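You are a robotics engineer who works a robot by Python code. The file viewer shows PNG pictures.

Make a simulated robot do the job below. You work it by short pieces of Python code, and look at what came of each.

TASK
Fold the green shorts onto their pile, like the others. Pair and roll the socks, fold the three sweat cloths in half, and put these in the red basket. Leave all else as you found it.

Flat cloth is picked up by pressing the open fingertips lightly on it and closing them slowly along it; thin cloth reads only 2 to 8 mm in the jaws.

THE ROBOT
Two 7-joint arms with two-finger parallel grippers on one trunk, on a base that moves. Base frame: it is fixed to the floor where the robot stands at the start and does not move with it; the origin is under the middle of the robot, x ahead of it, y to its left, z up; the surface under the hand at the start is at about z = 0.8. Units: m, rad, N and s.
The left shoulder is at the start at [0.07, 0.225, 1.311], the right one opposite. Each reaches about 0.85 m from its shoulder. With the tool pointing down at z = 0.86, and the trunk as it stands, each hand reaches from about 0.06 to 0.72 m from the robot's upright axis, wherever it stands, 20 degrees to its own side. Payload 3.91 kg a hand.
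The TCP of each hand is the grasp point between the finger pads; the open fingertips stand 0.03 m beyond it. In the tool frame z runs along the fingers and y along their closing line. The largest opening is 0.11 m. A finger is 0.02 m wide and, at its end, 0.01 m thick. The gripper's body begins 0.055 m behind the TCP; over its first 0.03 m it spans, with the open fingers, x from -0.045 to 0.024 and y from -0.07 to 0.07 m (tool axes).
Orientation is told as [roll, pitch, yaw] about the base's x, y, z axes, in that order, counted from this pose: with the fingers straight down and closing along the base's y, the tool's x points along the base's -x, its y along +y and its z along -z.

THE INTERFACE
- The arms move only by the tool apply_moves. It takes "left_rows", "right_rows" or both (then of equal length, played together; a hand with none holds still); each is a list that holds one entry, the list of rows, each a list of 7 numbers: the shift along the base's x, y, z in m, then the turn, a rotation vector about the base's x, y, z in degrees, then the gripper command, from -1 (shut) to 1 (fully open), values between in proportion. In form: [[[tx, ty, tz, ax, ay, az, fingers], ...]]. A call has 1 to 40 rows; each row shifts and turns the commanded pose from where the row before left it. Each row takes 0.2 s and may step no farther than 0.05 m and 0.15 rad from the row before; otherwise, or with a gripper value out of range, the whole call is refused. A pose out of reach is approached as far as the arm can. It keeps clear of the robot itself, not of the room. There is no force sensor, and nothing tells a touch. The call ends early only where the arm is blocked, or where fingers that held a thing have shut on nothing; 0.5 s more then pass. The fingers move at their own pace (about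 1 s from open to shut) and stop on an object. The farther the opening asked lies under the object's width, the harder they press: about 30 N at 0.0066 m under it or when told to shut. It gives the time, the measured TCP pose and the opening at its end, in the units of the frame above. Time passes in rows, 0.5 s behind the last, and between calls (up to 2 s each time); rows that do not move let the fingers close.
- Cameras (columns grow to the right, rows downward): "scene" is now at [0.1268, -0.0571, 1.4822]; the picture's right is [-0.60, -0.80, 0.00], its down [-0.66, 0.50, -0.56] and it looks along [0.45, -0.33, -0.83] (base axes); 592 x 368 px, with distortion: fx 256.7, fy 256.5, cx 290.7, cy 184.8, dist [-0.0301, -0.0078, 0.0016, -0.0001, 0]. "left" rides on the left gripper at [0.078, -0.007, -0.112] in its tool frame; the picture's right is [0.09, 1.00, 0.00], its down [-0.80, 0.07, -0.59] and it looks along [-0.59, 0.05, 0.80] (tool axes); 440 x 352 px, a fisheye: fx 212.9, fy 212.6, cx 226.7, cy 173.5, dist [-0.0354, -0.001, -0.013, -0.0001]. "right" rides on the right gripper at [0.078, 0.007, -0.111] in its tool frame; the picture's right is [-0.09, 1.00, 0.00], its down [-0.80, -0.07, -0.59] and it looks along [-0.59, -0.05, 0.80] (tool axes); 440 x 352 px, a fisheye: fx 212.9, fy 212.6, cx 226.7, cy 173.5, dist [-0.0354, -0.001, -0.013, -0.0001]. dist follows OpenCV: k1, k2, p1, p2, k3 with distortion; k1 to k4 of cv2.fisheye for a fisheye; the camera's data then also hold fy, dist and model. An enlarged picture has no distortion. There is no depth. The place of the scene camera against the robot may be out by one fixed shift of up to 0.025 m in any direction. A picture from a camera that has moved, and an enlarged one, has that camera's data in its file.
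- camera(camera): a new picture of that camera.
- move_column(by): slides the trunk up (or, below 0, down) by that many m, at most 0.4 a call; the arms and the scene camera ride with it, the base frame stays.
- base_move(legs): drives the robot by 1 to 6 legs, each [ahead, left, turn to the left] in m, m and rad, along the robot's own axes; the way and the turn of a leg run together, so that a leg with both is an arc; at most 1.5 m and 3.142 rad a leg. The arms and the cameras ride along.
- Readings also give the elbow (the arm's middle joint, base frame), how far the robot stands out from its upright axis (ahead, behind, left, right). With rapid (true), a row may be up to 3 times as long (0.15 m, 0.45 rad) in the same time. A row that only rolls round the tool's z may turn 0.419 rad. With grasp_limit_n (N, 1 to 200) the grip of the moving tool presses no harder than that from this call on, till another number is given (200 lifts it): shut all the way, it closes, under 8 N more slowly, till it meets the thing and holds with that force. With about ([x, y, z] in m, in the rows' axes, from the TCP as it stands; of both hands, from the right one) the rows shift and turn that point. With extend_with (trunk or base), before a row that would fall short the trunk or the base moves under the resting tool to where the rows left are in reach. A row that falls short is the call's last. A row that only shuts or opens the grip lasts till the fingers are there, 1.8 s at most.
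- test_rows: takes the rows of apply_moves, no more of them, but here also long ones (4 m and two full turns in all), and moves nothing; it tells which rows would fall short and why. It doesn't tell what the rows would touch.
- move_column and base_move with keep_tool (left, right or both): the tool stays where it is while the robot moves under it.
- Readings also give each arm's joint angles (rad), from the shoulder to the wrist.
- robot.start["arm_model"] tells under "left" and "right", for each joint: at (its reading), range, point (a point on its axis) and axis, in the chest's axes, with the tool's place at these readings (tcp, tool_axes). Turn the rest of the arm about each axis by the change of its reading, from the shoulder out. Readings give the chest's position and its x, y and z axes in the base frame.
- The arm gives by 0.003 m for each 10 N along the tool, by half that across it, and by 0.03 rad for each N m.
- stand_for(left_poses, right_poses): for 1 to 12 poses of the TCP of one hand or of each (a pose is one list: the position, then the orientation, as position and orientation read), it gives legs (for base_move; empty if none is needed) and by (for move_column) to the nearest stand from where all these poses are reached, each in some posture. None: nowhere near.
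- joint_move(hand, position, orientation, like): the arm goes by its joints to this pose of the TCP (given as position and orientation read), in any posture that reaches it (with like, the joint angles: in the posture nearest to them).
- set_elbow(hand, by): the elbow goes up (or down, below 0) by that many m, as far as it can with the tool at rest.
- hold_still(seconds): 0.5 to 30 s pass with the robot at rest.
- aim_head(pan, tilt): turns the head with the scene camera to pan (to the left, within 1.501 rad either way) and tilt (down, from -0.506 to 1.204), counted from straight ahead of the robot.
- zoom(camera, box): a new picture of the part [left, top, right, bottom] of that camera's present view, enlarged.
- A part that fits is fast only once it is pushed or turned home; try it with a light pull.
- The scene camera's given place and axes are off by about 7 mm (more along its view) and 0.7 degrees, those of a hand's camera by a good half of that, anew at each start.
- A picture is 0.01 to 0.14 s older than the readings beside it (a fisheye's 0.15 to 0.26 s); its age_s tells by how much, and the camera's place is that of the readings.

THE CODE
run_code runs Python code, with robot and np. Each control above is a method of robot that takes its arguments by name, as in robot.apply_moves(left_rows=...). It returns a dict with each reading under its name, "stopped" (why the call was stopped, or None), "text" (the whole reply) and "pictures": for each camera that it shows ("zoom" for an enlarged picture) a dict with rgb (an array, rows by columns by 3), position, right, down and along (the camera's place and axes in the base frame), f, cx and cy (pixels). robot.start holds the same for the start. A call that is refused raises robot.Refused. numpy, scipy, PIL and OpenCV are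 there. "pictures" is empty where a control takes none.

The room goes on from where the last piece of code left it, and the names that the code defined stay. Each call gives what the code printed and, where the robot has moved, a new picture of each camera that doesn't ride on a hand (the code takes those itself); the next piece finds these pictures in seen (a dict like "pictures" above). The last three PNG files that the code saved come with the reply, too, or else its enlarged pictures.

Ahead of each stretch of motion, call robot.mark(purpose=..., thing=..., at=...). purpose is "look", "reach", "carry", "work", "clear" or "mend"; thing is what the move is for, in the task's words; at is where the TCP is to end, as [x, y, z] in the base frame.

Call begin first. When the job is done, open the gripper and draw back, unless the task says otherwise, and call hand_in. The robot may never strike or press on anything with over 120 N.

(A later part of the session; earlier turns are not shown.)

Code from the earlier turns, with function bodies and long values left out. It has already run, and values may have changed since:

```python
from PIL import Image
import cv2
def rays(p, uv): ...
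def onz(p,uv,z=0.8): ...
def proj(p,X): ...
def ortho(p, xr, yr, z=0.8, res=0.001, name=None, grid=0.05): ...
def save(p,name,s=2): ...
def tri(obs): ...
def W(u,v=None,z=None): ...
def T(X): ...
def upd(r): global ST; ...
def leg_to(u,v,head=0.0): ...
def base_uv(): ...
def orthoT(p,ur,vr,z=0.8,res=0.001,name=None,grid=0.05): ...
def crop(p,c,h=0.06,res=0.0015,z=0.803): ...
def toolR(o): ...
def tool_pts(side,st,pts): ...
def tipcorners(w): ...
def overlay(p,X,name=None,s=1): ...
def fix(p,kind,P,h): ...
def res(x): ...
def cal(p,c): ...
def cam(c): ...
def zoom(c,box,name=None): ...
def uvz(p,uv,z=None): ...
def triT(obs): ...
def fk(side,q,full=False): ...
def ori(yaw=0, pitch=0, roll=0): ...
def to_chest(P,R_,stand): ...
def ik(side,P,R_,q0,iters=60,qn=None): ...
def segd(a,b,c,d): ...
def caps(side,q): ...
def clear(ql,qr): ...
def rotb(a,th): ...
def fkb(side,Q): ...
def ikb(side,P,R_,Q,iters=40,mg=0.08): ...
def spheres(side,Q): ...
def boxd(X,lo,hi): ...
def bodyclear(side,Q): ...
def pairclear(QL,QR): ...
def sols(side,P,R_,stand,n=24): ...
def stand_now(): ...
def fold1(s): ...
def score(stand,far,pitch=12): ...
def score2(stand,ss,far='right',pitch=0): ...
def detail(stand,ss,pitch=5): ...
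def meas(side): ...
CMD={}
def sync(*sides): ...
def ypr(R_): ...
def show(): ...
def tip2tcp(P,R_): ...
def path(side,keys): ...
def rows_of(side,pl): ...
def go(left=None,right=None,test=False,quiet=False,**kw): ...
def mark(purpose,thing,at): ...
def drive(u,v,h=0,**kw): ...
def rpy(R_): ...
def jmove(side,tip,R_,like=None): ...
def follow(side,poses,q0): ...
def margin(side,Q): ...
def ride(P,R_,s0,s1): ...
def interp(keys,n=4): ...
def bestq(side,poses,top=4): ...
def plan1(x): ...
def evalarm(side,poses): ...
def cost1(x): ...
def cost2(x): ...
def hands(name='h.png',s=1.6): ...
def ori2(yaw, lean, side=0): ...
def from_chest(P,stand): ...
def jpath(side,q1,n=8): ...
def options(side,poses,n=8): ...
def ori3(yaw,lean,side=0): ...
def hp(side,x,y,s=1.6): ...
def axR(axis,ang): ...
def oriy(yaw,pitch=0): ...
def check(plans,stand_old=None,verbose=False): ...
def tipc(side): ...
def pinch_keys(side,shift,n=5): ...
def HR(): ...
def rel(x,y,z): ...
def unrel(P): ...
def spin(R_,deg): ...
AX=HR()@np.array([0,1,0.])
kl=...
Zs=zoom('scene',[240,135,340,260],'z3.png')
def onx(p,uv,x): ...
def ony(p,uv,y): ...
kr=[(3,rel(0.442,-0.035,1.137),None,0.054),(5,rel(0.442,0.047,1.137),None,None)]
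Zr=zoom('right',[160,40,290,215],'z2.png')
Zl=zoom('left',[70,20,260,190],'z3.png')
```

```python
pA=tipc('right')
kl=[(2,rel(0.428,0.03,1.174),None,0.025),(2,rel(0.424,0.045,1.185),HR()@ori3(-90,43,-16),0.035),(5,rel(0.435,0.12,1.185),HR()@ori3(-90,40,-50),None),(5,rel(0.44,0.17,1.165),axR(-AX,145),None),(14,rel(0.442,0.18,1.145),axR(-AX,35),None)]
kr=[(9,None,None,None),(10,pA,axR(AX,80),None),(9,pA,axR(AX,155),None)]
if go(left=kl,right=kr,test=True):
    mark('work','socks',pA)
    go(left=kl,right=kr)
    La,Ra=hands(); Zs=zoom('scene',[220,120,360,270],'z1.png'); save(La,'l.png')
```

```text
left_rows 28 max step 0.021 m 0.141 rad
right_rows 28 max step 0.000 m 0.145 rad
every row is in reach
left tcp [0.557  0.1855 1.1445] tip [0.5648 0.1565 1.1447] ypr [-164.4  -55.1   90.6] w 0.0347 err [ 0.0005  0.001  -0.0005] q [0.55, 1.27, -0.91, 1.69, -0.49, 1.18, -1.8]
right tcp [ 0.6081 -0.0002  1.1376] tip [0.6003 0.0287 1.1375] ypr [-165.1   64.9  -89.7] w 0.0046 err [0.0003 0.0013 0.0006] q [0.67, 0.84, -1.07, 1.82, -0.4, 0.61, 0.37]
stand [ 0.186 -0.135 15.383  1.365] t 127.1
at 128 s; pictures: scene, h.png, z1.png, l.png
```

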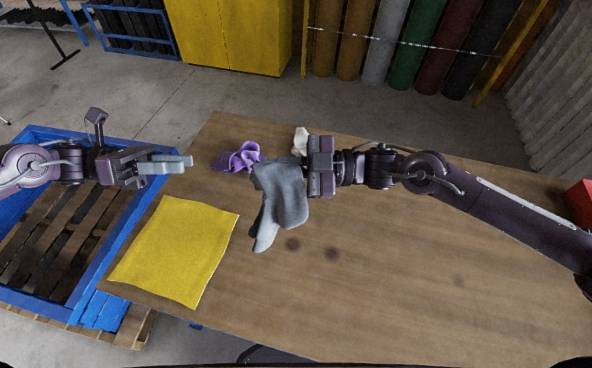

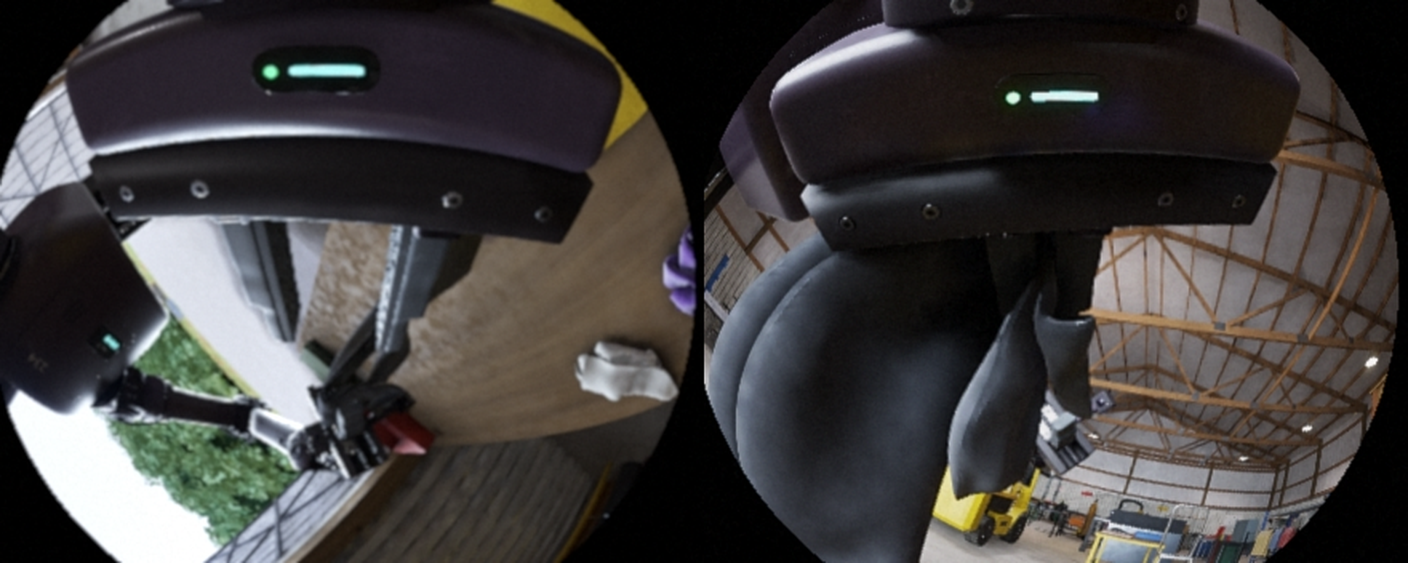

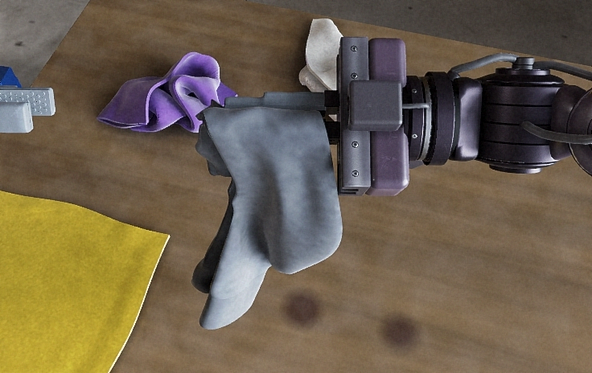

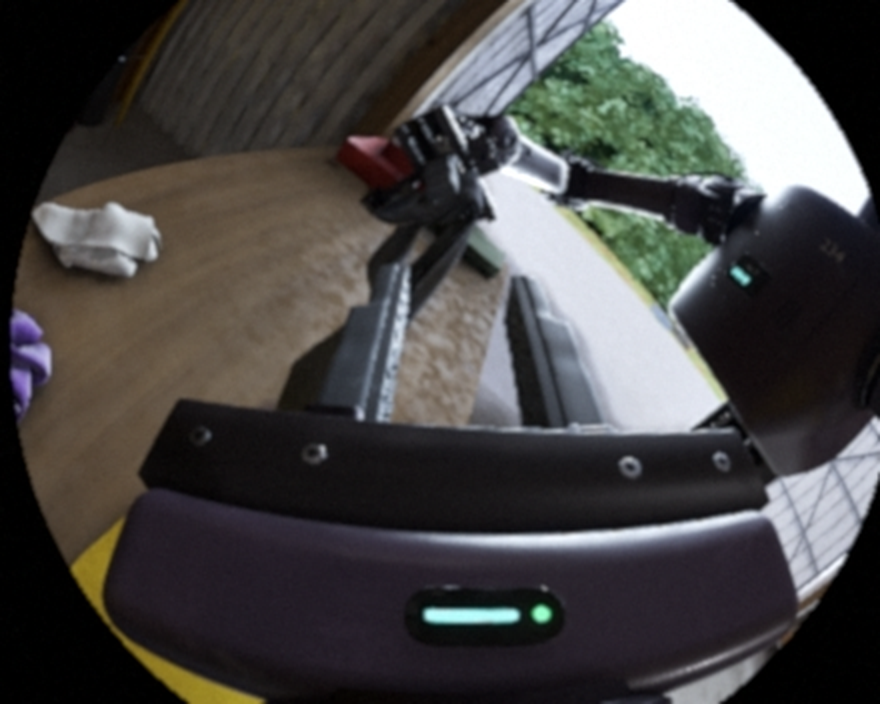

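```python
def spinkeys(P,ax,a0,a1,step=16):
    n=int(np.ceil(abs(a1-a0)/step)); return [(1,P,axR(ax,a0+(a1-a0)*(i+1)/n),None) for i in range(n)]
pB=tipc('left')
go(right=spinkeys(pA,AX,155,395,10),test=True)
go(left=spinkeys(pB,-AX,35,-125,10),test=True)
```

```text
right_rows 24 max step 0.000 m 0.175 rad
right hand would fall short: row 19, 20, 21, 22, 23, 24 (row 19: joint 5, 7 at its end (1 is at the shoulder); short by 0.002 m and 0.175 rad; another posture of the arm reaches the last pose; with extend_with the robot looks for a place from which the rows are in reach)
left_rows 16 max step 0.000 m 0.175 rad
left hand would fall short: row 13, 14, 15, 16 (row 13: joint 3, 7 at its end (1 is at the shoulder); short by 0.002 m and 0.175 rad; another posture of the arm reaches the last pose; with extend_with the robot looks for a place from which the rows are in reach)
at 129 s; pictures: scene
```

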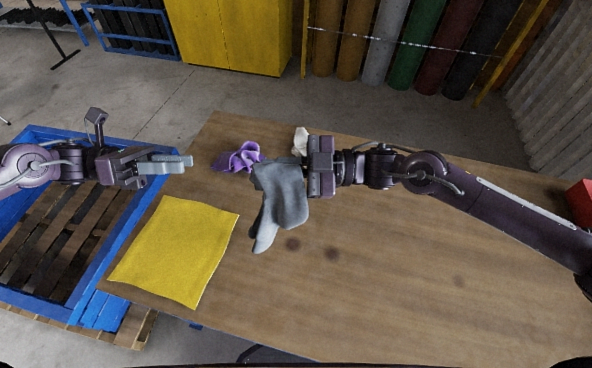

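```python
mark('work','socks',pA)
go(left=spinkeys(pB,-AX,35,-50,8.5),right=spinkeys(pA,AX,155,255,10))
La=cam('left'); Zs=zoom('scene',[220,120,360,270],'z1.png'); Zl=zoom('left',[150,40,310,190],'z2.png')
```

```text
right_rows 10 max step 0.000 m 0.175 rad
left tcp [0.5573 0.1857 1.1445] tip [0.565  0.1567 1.1445] ypr [ 14.9 -39.7 -90.1] w 0.0347 err [ 0.0008  0.0012 -0.0005] q [0.96, 1.33, -1.47, 1.71, -0.08, 1.2, -3.03]
right tcp [ 0.6082 -0.0004  1.1379] tip [0.6002 0.0285 1.138 ] ypr [15.3 14.7 90.1] w 0.0046 err [0.0004 0.0011 0.0009] q [0.47, 0.71, -0.75, 1.79, -0.7, 0.56, 1.96]
stand [ 0.186 -0.135 15.383  1.366] t 131.0
at 132 s; pictures: scene, z1.png, z2.png
```

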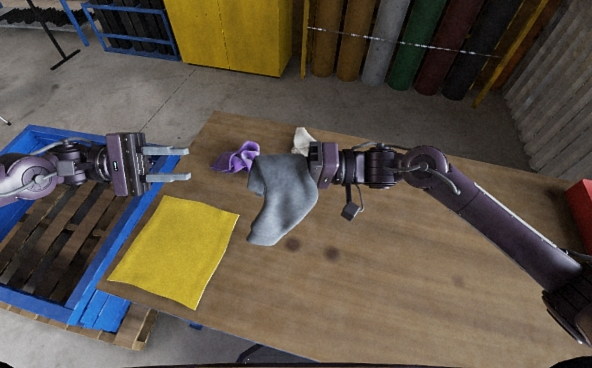

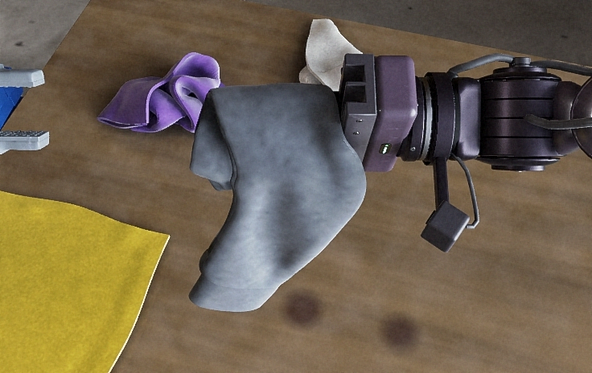

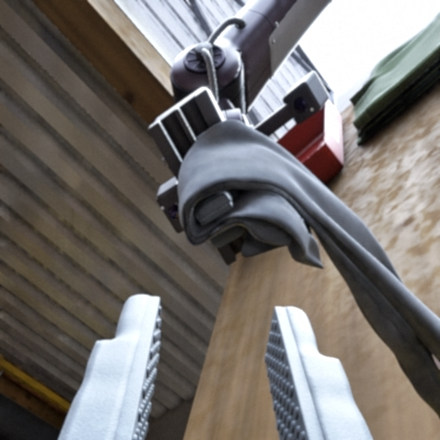

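```python
mark('work','socks',pA)
go(left=spinkeys(pB,-AX,-50,-75,3.2),right=spinkeys(pA,AX,255,330,10))
La=cam('left'); Zs=zoom('scene',[220,120,360,270],'z1.png'); Zl=zoom('left',[150,40,310,190],'z2.png'); Ra=cam('right'); save(Ra,'r.png')
```

```text
right_rows 8 max step 0.000 m 0.164 rad
left tcp [0.5572 0.1851 1.1444] tip [0.5651 0.1562 1.1445] ypr [ 15.2 -15.  -90.1] w 0.0347 err [ 0.0007  0.0006 -0.0006] q [1.61, 1.24, -2.37, 1.68, 0.62, 1.16, -3.04]
right tcp [ 0.6079 -0.0001  1.1379] tip [0.5999 0.0288 1.1379] ypr [ 15.4 -60.1  90. ] w 0.0043 err [0.0001 0.0015 0.0009] q [0.26, 0.35, -0.27, 1.7, -1.26, 0.31, 3.02]
stand [ 0.186 -0.135 15.383  1.365] t 134.2
at 135 s; pictures: scene, z1.png, z2.png, r.png
```

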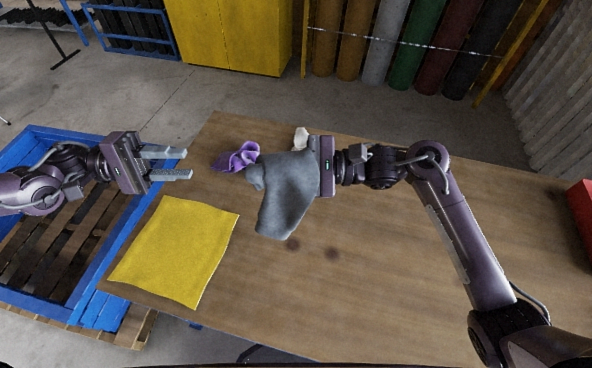

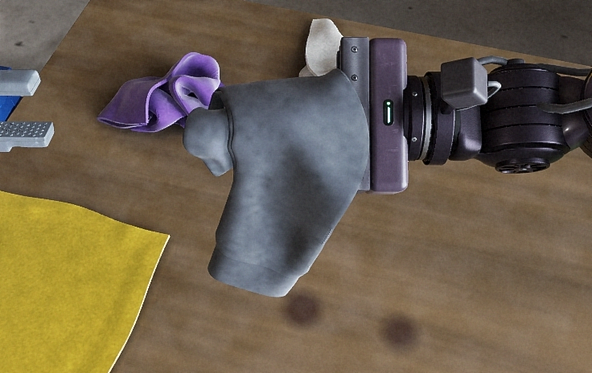

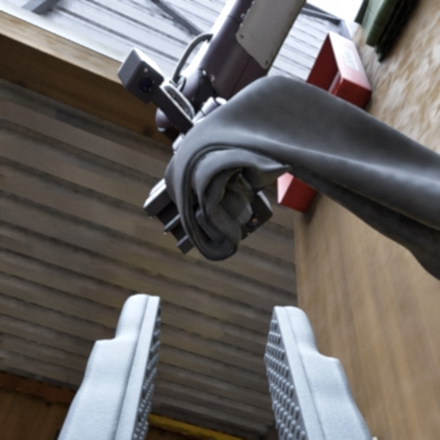

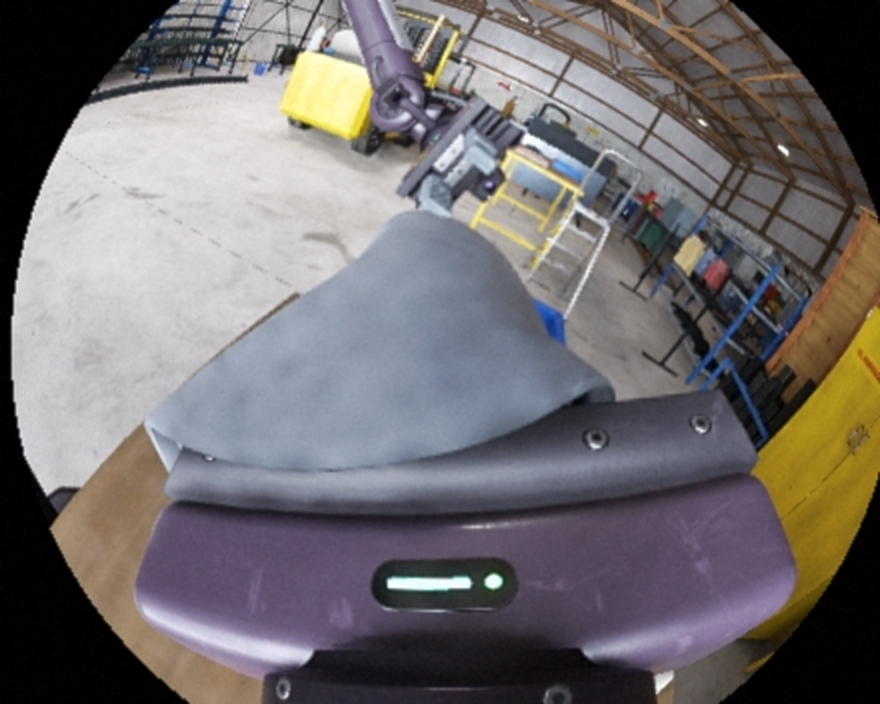

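```python
Zl=zoom('left',[190,65,270,145],'z2.png'); Zs=zoom('scene',[235,140,325,210],'z1.png')
print(unrel(pA),unrel(pB))
im=Zl['rgb'].copy()
for y,c in((0.065,(255,0,0)),(0.047,(0,255,0))):
    for x in np.arange(0.40,0.481,0.01):
        for z in np.arange(1.08,1.181,0.01):
            uv=proj(Zl,W(rel(x,y,z)))[0]
            if y==0.065: cv2.circle(im,(int(uv[0]),int(uv[1])),3 if abs(x-.44)<.001 and abs(z-1.14)<.001 else 1,c,-1)
cv2.circle(im,tuple(proj(Zl,W(pA))[0].astype(int)),4,(0,255,0),1)
im=np.clip(255*(im/255.)**0.6,0,255).astype(np.uint8)
Image.fromarray(im).resize((880,880),Image.LANCZOS).save('z3.png')
```

```text
[0.442 0.047 1.137] [0.4419 0.18   1.145 ]
at 135 s; pictures: z2.png, z1.png, z3.png
```

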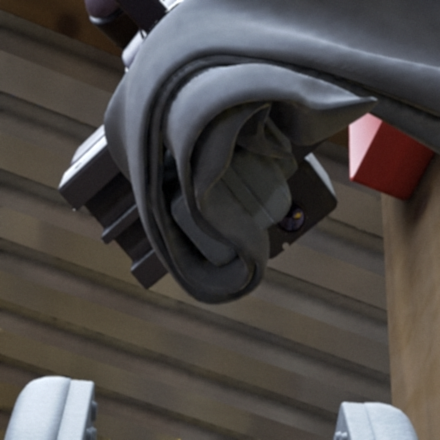

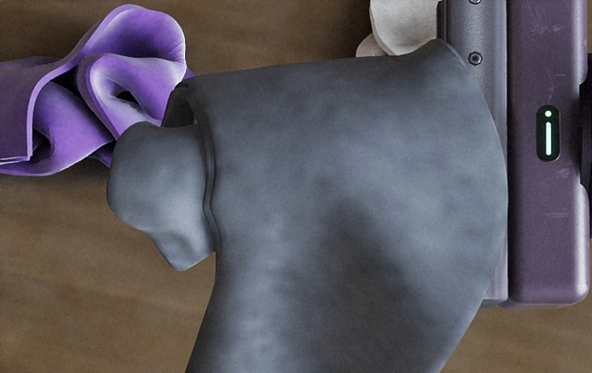

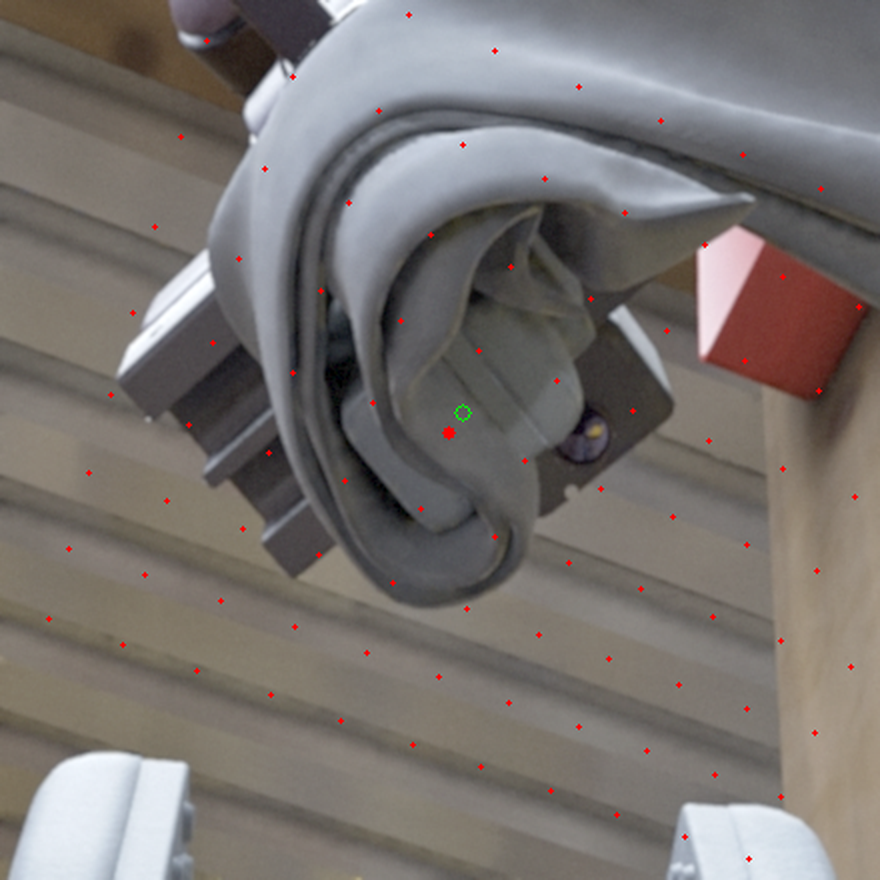

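```python
print(onx(Zs,[(108,190),(170,100),(210,200),(215,280),(190,370)],0.42).round(3))
RBi=axR(-AX,-84)
kl=[(4,rel(0.428,0.095,1.144),RBi,0.074)]
kl2=[(5,rel(0.428,0.005,1.144),RBi,0.074),(4,rel(0.411,0.005,1.146),RBi,0.016),(1,None,None,0)]
if go(left=kl+kl2,test=True) or True:
    mark('reach','socks',rel(0.428,0.035,1.144))
    go(left=kl)
    Zl=zoom('left',[160,60,300,200],'z2.png'); Zs=zoom('scene',[200,125,340,225],'z1.png')
    im=np.clip(255*(Zl['rgb']/255.)**0.6,0,255).astype(np.uint8)
    for y,c in((0.07,(255,0,0)),(0.05,(255,255,0)),(0.005,(0,255,0))):
        P=rel(0.428,y,1.144)
        for sg_ in(-1,1):
            pts=[P+RBi@np.array([a,sg_*(0.037+b),0]) for a,b in((-.01,0),(.01,0),(.01,.011),(-.01,.011))]
            cv2.polylines(im,[proj(Zl,W(np.array(pts))).astype(np.int32)],True,c,1)
    Image.fromarray(im).resize((880,880),Image.LANCZOS).save('z2.png')
```

```text
[[0.42  0.075 1.14 ]
 [0.42  0.05  1.185]
 [0.42  0.041 1.135]
 [0.42  0.043 1.086]
 [0.42  0.057 1.02 ]]
left_rows 14 max step 0.023 m 0.039 rad
left hand would fall short: row 2, 3, 4, 6, 10, 12 (row 2: joint 3, 7 at its end (1 is at the shoulder); short by 0.017 m and 0.035 rad; another posture of the arm reaches the last pose; with extend_with the robot looks for a place from which the rows are in reach)
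Traceback (most recent call last):
  File "code66", line 8, in <module>
    go(left=kl)
    ~~^^^^^^^^^
  File "code20", line 39, in go
    if 'would fall short' in t and not kw.pop('force',False): raise RuntimeError(t)
                                                              ^^^^^^^^^^^^^^^^^^^^^
RuntimeError: left hand would fall short: row 2, 3, 4 (row 2: joint 3, 7 at its end (1 is at the shoulder); short by 0.012 m and 0.017 rad; another posture of the arm reaches the last pose; with extend_with the robot looks for a place from which the rows are in reach)
at 135 s; pictures: scene
```

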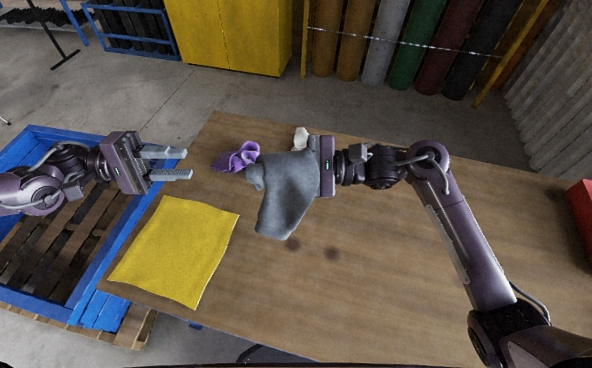

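```python
RBi=axR(-AX,-76)
kl=[(4,rel(0.435,0.095,1.144),RBi,0.074)]
kl2=[(5,rel(0.435,0.005,1.144),RBi,0.074),(2,rel(0.418,0.005,1.146),RBi,0.05),(2,rel(0.411,0.005,1.146),RBi,0.018),(1,None,None,0)]
go(left=kl+kl2,test=True)
mark('reach','socks',rel(0.435,0.035,1.144))
go(left=kl)
Zl=zoom('left',[160,60,300,200],'z2.png'); Zs=zoom('scene',[200,125,340,225],'z1.png')
im=np.clip(255*(Zl['rgb']/255.)**0.6,0,255).astype(np.uint8)
for y,c in((0.07,(255,0,0)),(0.05,(255,255,0)),(0.005,(0,255,0))):
    P=rel(0.435,y,1.144)
    for sg_ in(-1,1):
        pts=[P+RBi@np.array([a,sg_*(0.037+b),0]) for a,b in((-.01,0),(.01,0),(.01,.011),(-.01,.011))]
        cv2.polylines(im,[proj(Zl,W(np.array(pts))).astype(np.int32)],True,c,1)
Image.fromarray(im).resize((880,880),Image.LANCZOS).save('z2.png')
```

```text
left_rows 14 max step 0.023 m 0.004 rad
left hand would fall short: row 4, 10, 11, 13 (row 4: joint 3, 7 at its end (1 is at the shoulder); short by 0.02 m and 0.017 rad; another posture of the arm reaches the last pose; with extend_with the robot looks for a place from which the rows are in reach)
Traceback (most recent call last):
  File "code67", line 7, in <module>
    go(left=kl)
    ~~^^^^^^^^^
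  File "code20", line 39, in go
    if 'would fall short' in t and not kw.pop('force',False): raise RuntimeError(t)
                                                              ^^^^^^^^^^^^^^^^^^^^^
RuntimeError: left hand would fall short: row 4 (row 4: joint 3, 7 at its end (1 is at the shoulder); short by 0.022 m and 0.017 rad; another posture of the arm reaches the last pose; with extend_with the robot looks for a place from which the rows are in reach)
at 135 s; pictures: scene
```

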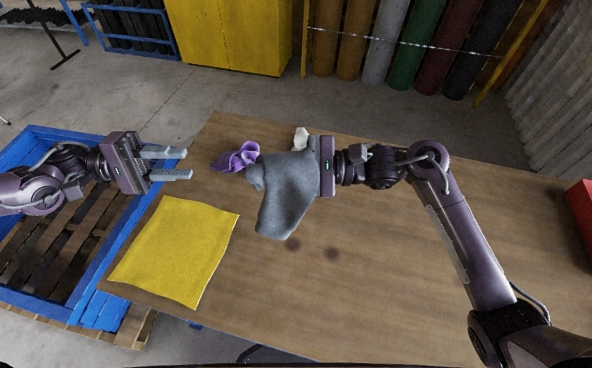

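```python
for a in(-72,-69,-66,-63,-60):
    RBi=axR(-AX,a); xc=0.426+0.037*np.sin(np.radians(90+a)); zc_=1.107+0.037*np.cos(np.radians(90+a))
    kl=[(4,rel(xc,0.095,zc_),RBi,0.074)]
    kl2=[(5,rel(xc,0.005,zc_),RBi,0.074),(2,rel(0.419,0.005,1.146),RBi,0.05),(2,rel(0.41,0.005,1.146),RBi,0.018),(1,None,None,0)]
    print(a,xc,zc_)
    if go(left=kl+kl2,test=True): break
mark('reach','socks',rel(xc,0.035,zc_))
go(left=kl)
Zl=zoom('left',[160,60,300,200],'z2.png'); Zs=zoom('scene',[200,125,340,225],'z1.png')
im=np.clip(255*(Zl['rgb']/255.)**0.6,0,255).astype(np.uint8)
for y,c in((0.07,(255,0,0)),(0.05,(255,255,0)),(0.005,(0,255,0))):
    P=rel(xc,y,zc_)
    for sg_ in(-1,1):
        pts=[P+RBi@np.array([a_,sg_*(0.037+b),0]) for a_,b in((-.01,0),(.01,0),(.01,.011),(-.01,.011))]
        cv2.polylines(im,[proj(Zl,W(np.array(pts))).astype(np.int32)],True,c,1)
Image.fromarray(im).resize((880,880),Image.LANCZOS).save('z2.png')
```

```text
-72 0.43743362879187303 1.1421890911029207
left_rows 14 max step 0.023 m 0.013 rad
left hand would fall short: row 12 (row 12: joint 3, 7 at its end (1 is at the shoulder); short by 0.008 m and 0.0 rad; another posture of the arm reaches the last pose; with extend_with the robot looks for a place from which the rows are in reach)
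-69 0.4392596141331761 1.1415424757803965
left_rows 14 max step 0.023 m 0.026 rad
every row is in reach
left tcp [0.5768 0.1027 1.1406] tip [0.5847 0.0738 1.1407] ypr [ 15.2 -21.  -90.2] w 0.0742 err [ 0.0003  0.0009 -0.0009] q [1.63, 1.09, -2.42, 1.79, 0.62, 0.92, -3.0]
right tcp [0.608  0.0002 1.1383] tip [0.6001 0.0292 1.1383] ypr [ 15.4 -59.9  90.1] w 0.0043 err [0.0002 0.0018 0.0013] q [0.27, 0.35, -0.27, 1.71, -1.26, 0.31, 3.02]
stand [ 0.186 -0.135 15.383  1.364] t 136.4
at 137 s; pictures: scene, z1.png, z2.png
```

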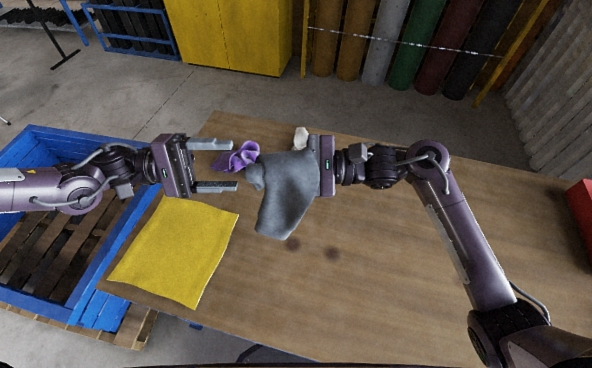

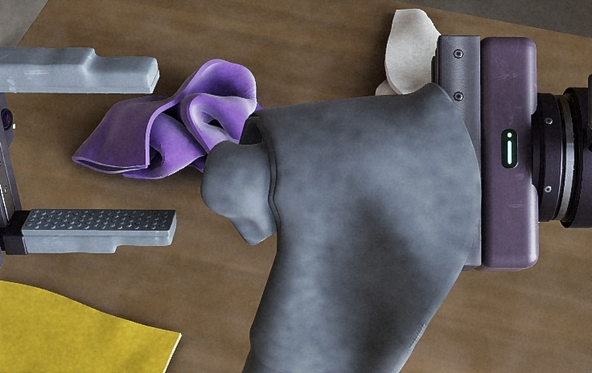

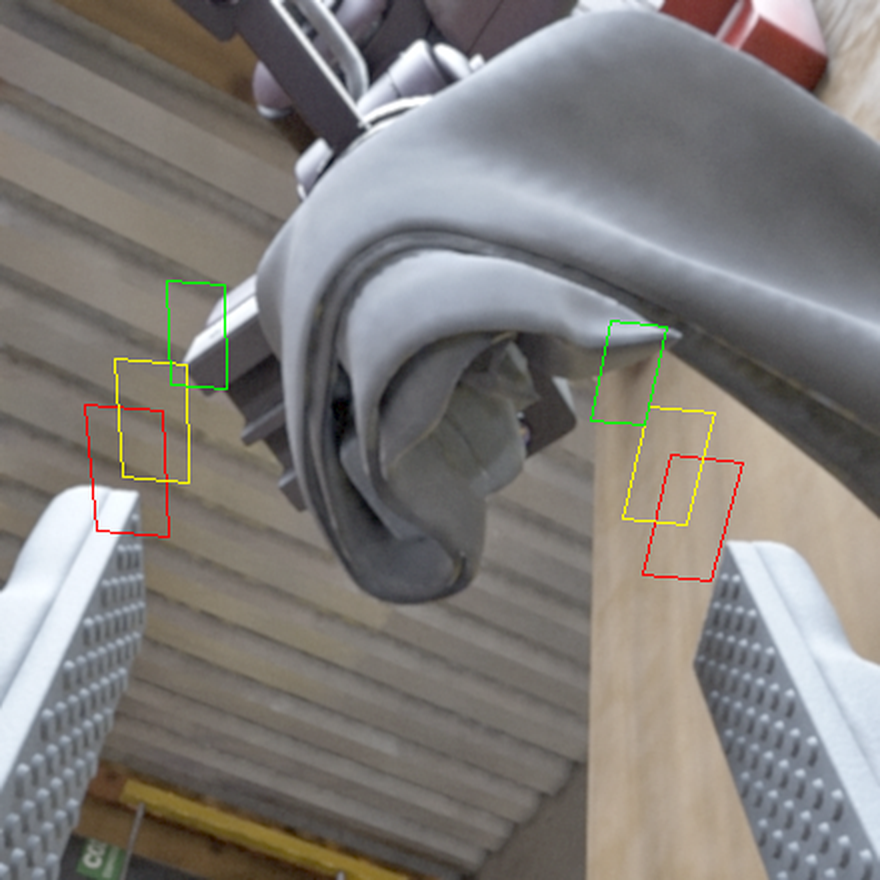

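```python
mark('reach','socks',rel(0.413,0.035,1.146))
go(left=[(5,rel(xc,0.005,zc_),RBi,0.074),(1,rel(xc-0.002,0.005,zc_+0.001),RBi,0.062),(2,rel(0.425,0.005,1.146),RBi,0.04),(2,rel(0.414,0.005,1.146),RBi,0.018),(1,rel(0.413,0.005,1.146),None,0),(1,None,None,0)])
def bright(p,name,g=0.6,s=1.6):
    im=np.clip(255*(p['rgb']/255.)**g,0,255).astype(np.uint8); Image.fromarray(im).resize((int(im.shape[1]*s),int(im.shape[0]*s)),Image.LANCZOS).save(name)
Zl=zoom('left',[130,60,320,230]); bright(Zl,'z2.png'); Zs=zoom('scene',[200,125,360,255],'z1.png')
```

```text
left tcp [0.5771 0.0086 1.1492] tip [ 0.5851 -0.0203  1.1494] ypr [ 15.4 -20.3 -90.4] w 0.0109 err [0.002  0.0005 0.0032] q [1.69, 0.87, -2.52, 1.92, 0.72, 0.63, -3.02]
right tcp [ 0.6072 -0.0012  1.1351] tip [0.5992 0.0277 1.135 ] ypr [ 15.1 -60.   89.6] w 0.0043 err [-0.0006  0.0003 -0.0019] q [0.26, 0.34, -0.26, 1.7, -1.26, 0.3, 3.01]
stand [ 0.186 -0.135 15.383  1.365] t 139.9
at 141 s; pictures: scene, z2.png, z1.png
```

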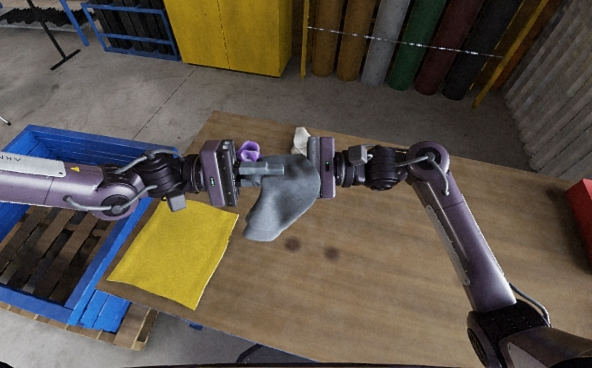

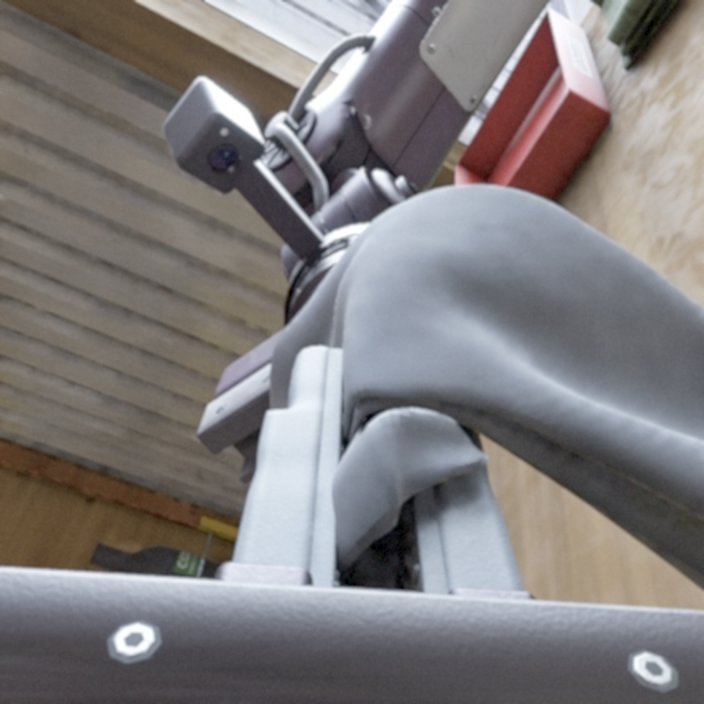

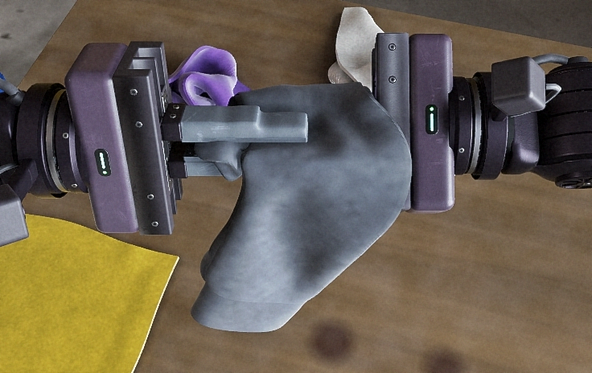

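```python
mark('clear','socks',rel(0.44,-0.12,1.13))
go(right=[(2,rel(0.440,0.047,1.130),None,0.013),(1,rel(0.440,0.046,1.130),None,None),(8,rel(0.440,-0.04,1.130),None,None),(3,rel(0.43,-0.095,1.135),axR(AX,320),None)])
Zl=zoom('left',[130,60,320,230]); bright(Zl,'z2.png'); Zs=zoom('scene',[200,125,360,255],'z1.png'); Zr=zoom('right',[130,40,320,220]); bright(Zr,'z3.png')
```

```text
left tcp [0.5756 0.0075 1.1456] tip [ 0.5835 -0.0215  1.1455] ypr [ 15.2 -20.7 -89.9] w 0.0079 err [ 0.0006 -0.0006 -0.0004] q [1.69, 0.87, -2.53, 1.92, 0.71, 0.64, -3.02]
right tcp [ 0.6338 -0.1416  1.1353] tip [ 0.6259 -0.1127  1.1354] ypr [ 15.5 -50.1  90.2] w 0.0135 err [-0.0001  0.      0.0003] q [0.19, 0.77, -0.21, 1.73, -1.22, 0.73, 2.83]
stand [ 0.186 -0.135 15.383  1.365] t 144.4
at 145 s; pictures: scene, z2.png, z1.png, z3.png
```

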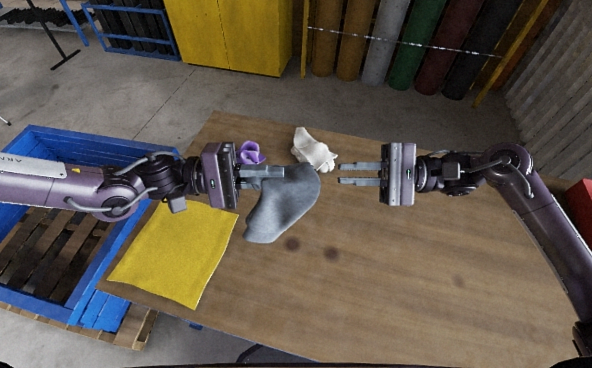

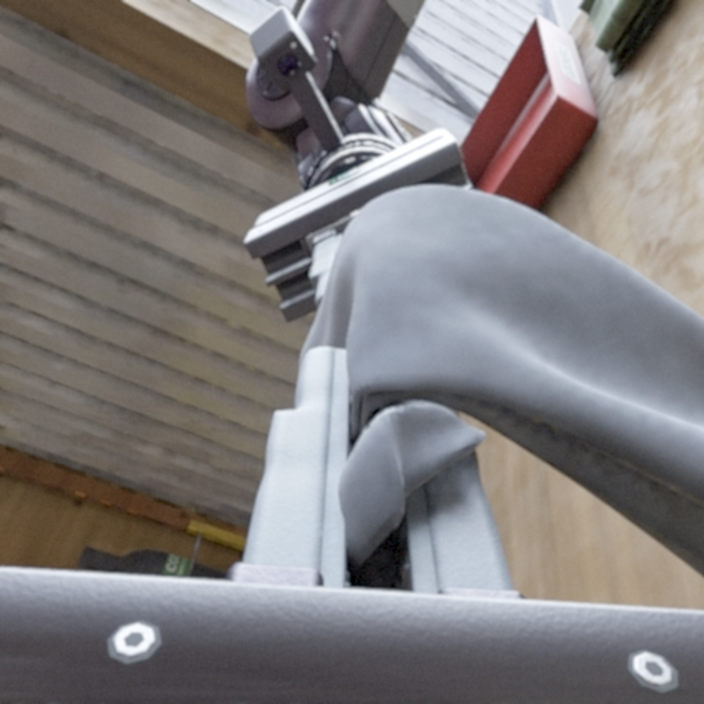

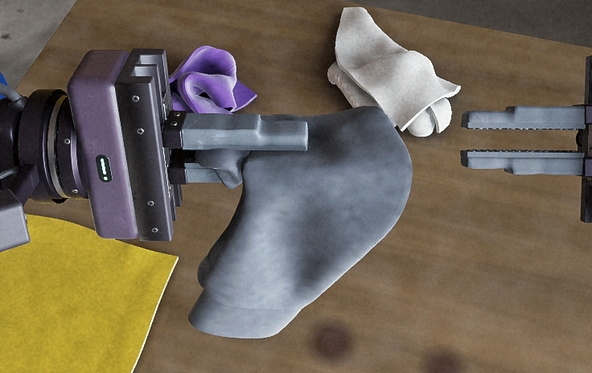

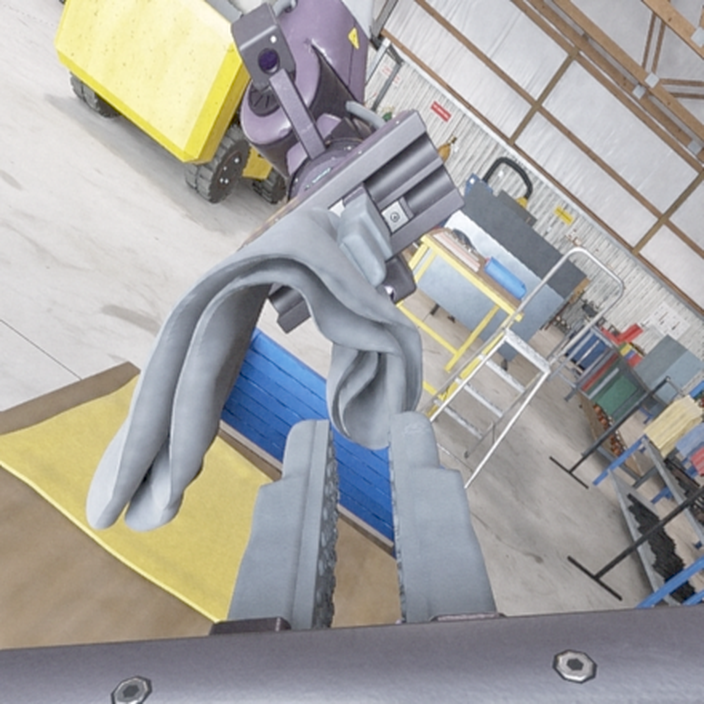

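```python
def tiltax(deg): return HR()@np.array([0,-np.cos(np.radians(deg)),-np.sin(np.radians(deg))])
pB=tipc('left'); pA=tipc('right')
kl=[(3,pB+[0,0,-0.003],axR(tiltax(8),-50),None),(3,rel(0.42,0.005,1.135),axR(tiltax(17),-28),None)]+spinkeys(rel(0.42,0.005,1.135),tiltax(18),-28,110,11)
kr=[(6,rel(0.425,-0.12,1.125),axR(AX,272),0.04)]+spinkeys(rel(0.425,-0.12,1.125),AX,272,180,7.1)
if go(left=kl,right=kr,test=True):
    mark('work','socks',rel(0.42,0.035,1.145))
    go(left=kl,right=kr)
    Zl=zoom('left',[130,60,320,230]); bright(Zl,'z2.png'); Zs=zoom('scene',[200,125,360,255],'z1.png'); Zr=zoom('right',[130,40,320,220]); bright(Zr,'z3.png')
```

```text
left_rows 19 max step 0.004 m 0.186 rad
right_rows 19 max step 0.008 m 0.140 rad
every row is in reach
left_rows 19 max step 0.004 m 0.186 rad
left tcp [0.583  0.0098 1.1432] tip [ 0.5905 -0.0177  1.1339] ypr [-158.4   18.6   70.9] w 0.0073 err [ 0.0009  0.0013 -0.0011] q [1.44, 1.1, -1.87, 2.03, -0.18, 0.53, -0.15]
right tcp [ 0.6356 -0.1667  1.1254] tip [ 0.6277 -0.1378  1.1254] ypr [32.8 89.9 72.6] w 0.0403 err [0.     0.0004 0.0004] q [0.28, 1.09, -0.58, 1.77, -0.74, 0.96, 0.58]
stand [ 0.186 -0.135 15.383  1.364] t 149.6
at 150 s; pictures: scene, z2.png, z1.png, z3.png
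```

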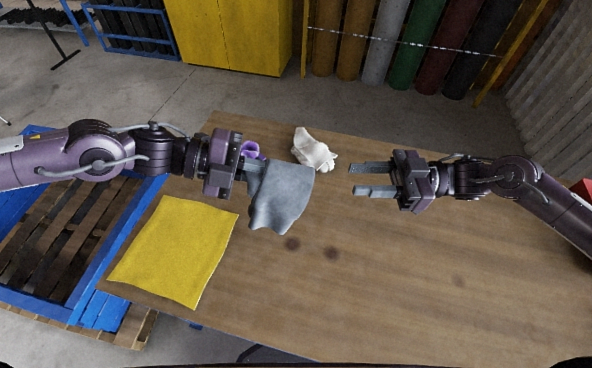

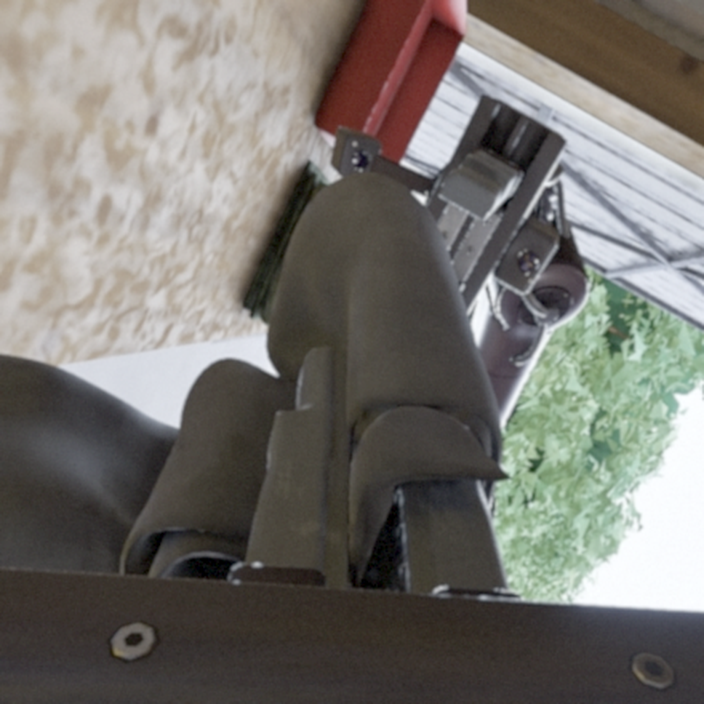

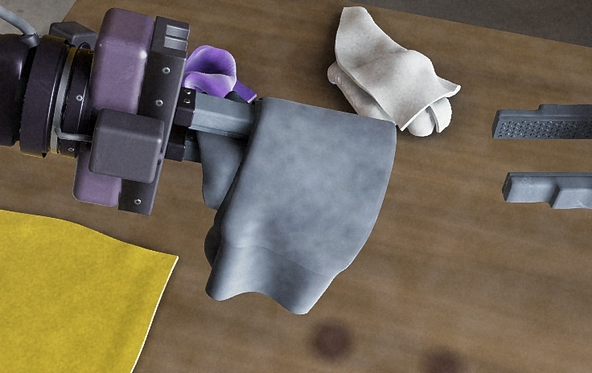

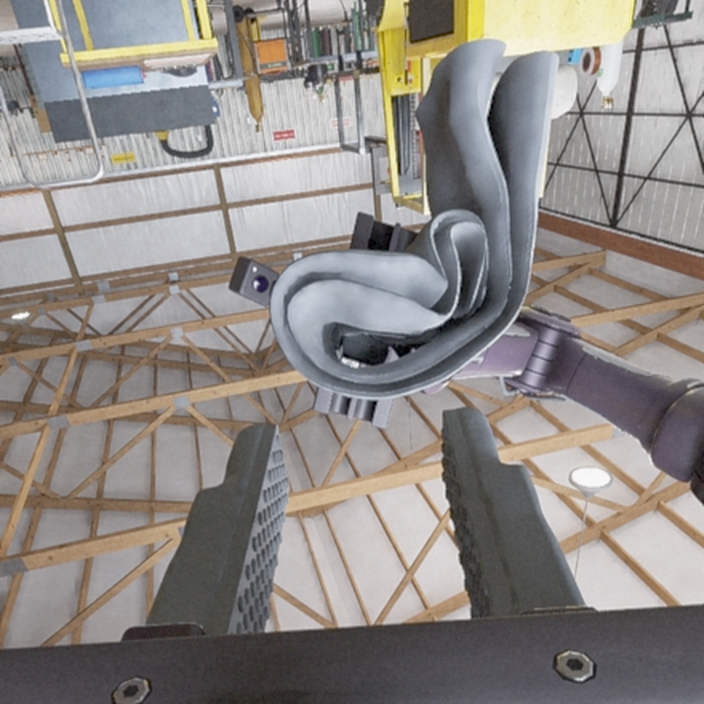

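```python
pB=tipc('left')
kl=spinkeys(pB,tiltax(18),110,260,12)
if go(left=kl,test=True):
    mark('work','socks',rel(0.42,0.035,1.145))
    go(left=kl)
    Zl=zoom('left',[110,40,340,230]); bright(Zl,'z2.png'); Zs=zoom('scene',[200,125,360,255],'z1.png'); Zr=zoom('right',[130,40,320,220]); Zr2=dict(Zr); Zr2['rgb']=Zr['rgb'][::-1,::-1]; bright(Zr2,'z3.png')
```

```text
left_rows 13 max step 0.000 m 0.201 rad
every row is in reach
left_rows 13 max step 0.000 m 0.201 rad
left tcp [0.5822 0.0096 1.1435] tip [ 0.5896 -0.0179  1.1341] ypr [ 11.9   9.7 -71.5] w 0.0066 err [ 0.0001  0.0011 -0.0008] q [1.2, 1.11, -1.56, 2.03, -0.35, 0.52, 2.4]
right tcp [ 0.6354 -0.1667  1.1254] tip [ 0.6275 -0.1377  1.1254] ypr [27.2 89.9 78.2] w 0.0403 err [-0.0002  0.0004  0.0004] q [0.28, 1.09, -0.58, 1.77, -0.74, 0.96, 0.58]
stand [ 0.186 -0.135 15.383  1.364] t 153.2
at 154 s; pictures: scene, z2.png, z1.png, z3.png
```

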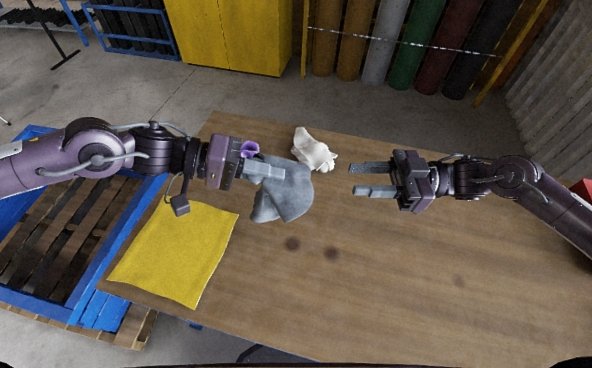

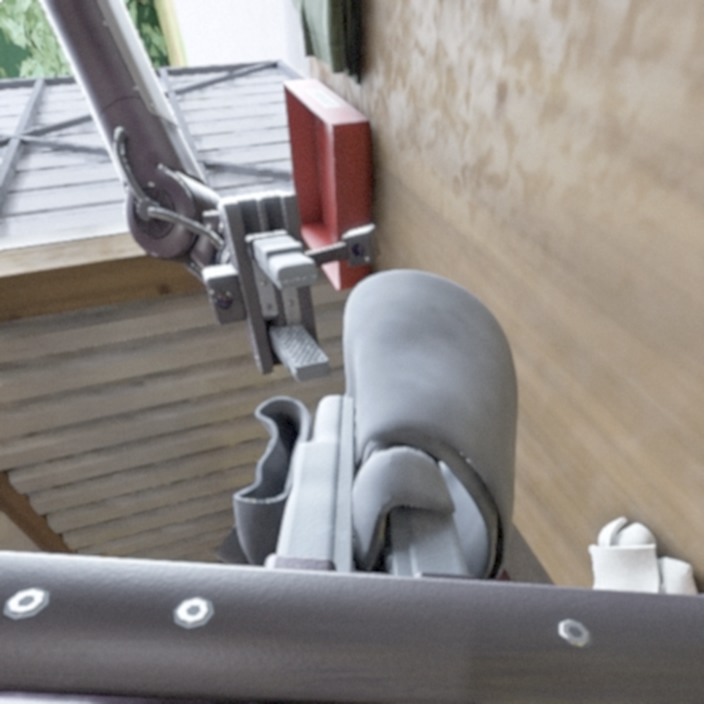

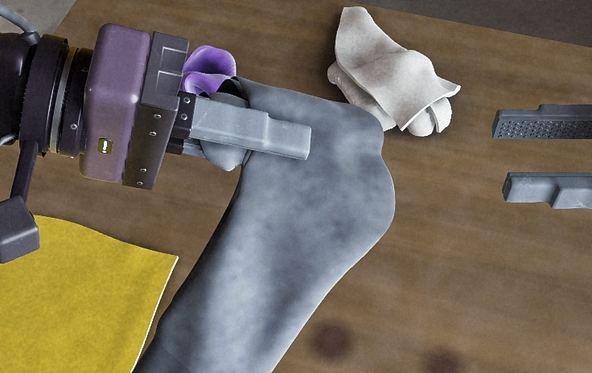

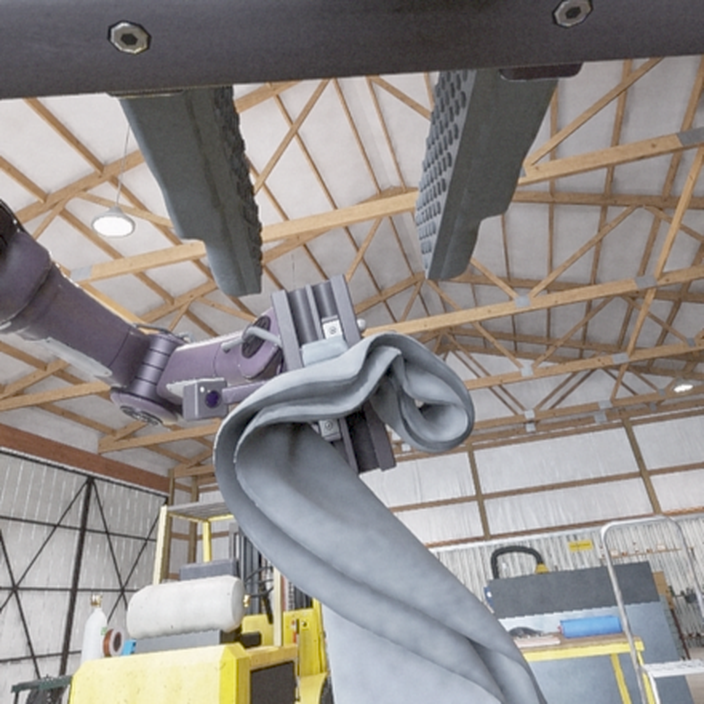

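```python
Zl=zoom('left',[110,40,340,230]); bright(Zl,'z2.png'); Zs=zoom('scene',[200,125,360,255],'z1.png'); Zr=zoom('right',[130,10,320,200]); Zr2=dict(Zr); Zr2['rgb']=Zr['rgb'][::-1,::-1]; bright(Zr2,'z3.png')
```

```text
at 157 s; pictures: z2.png, z1.png, z3.png
```

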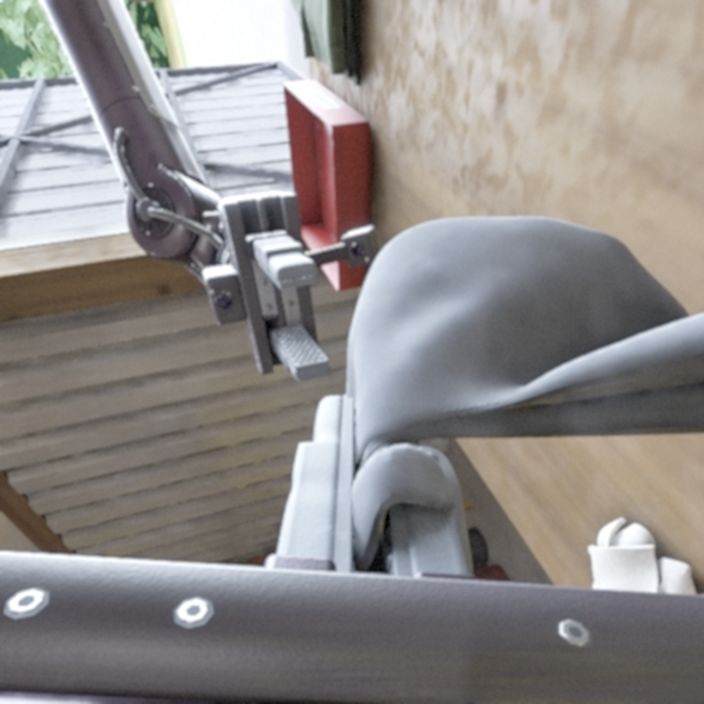

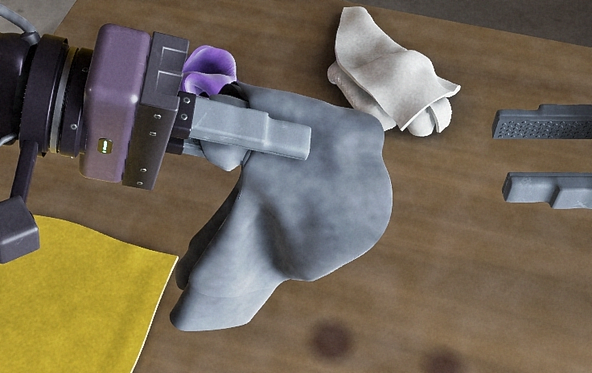

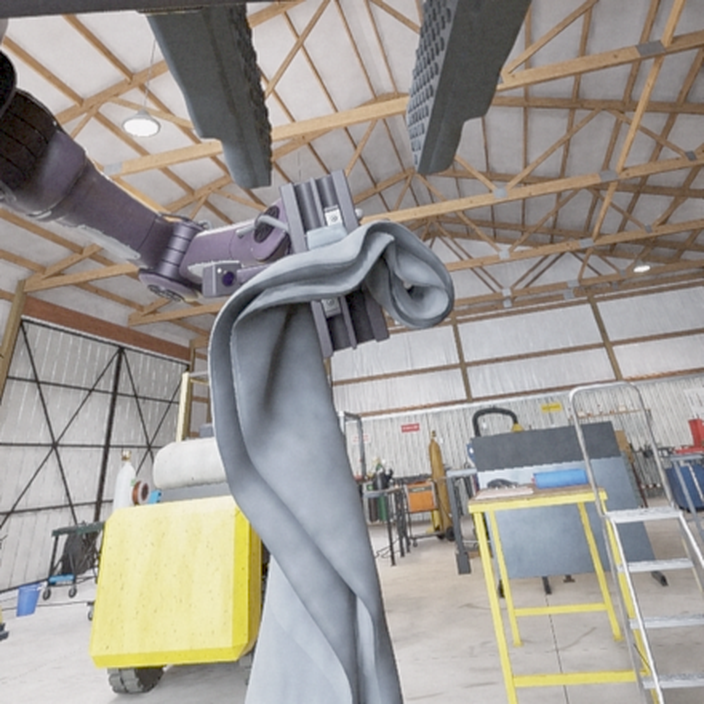

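```python
pB=tipc('left'); pD=rel(0.42,0.06,1.04)
kl=[(8,pD,axR(tiltax(76),252),None)]+spinkeys(pD,tiltax(76),252,-35,19.5)+[(9,rel(0.42,0.02,1.12),axR(tiltax(8),-45),None)]
if go(left=kl,test=True):
    mark('mend','socks',rel(0.42,0.05,1.125))
    go(left=kl)
    Zl=zoom('left',[110,40,340,230]); bright(Zl,'z2.png'); Zs=zoom('scene',[190,130,350,270],'z1.png'); Zr=zoom('right',[130,10,320,200]); Zr2=dict(Zr); Zr2['rgb']=Zr['rgb'][::-1,::-1]; bright(Zr2,'z3.png')
```

```text
left_rows 32 max step 0.021 m 0.334 rad
every row is in reach
left_rows 32 max step 0.021 m 0.334 rad
left tcp [0.5789 0.0257 1.1234] tip [ 0.5865 -0.003   1.1192] ypr [ 22.9 -44.5 -78.7] w 0.0063 err [ 0.0011  0.0016 -0.0008] q [1.47, 1.06, -2.11, 1.93, 0.17, 0.69, -2.83]
right tcp [ 0.6358 -0.1665  1.1253] tip [ 0.6278 -0.1376  1.1253] ypr [28.3 89.9 77.1] w 0.0403 err [0.0002 0.0006 0.0003] q [0.28, 1.09, -0.58, 1.77, -0.74, 0.96, 0.58]
stand [ 0.186 -0.135 15.383  1.365] t 166.5
at 167 s; pictures: scene, z2.png, z1.png, z3.png
```

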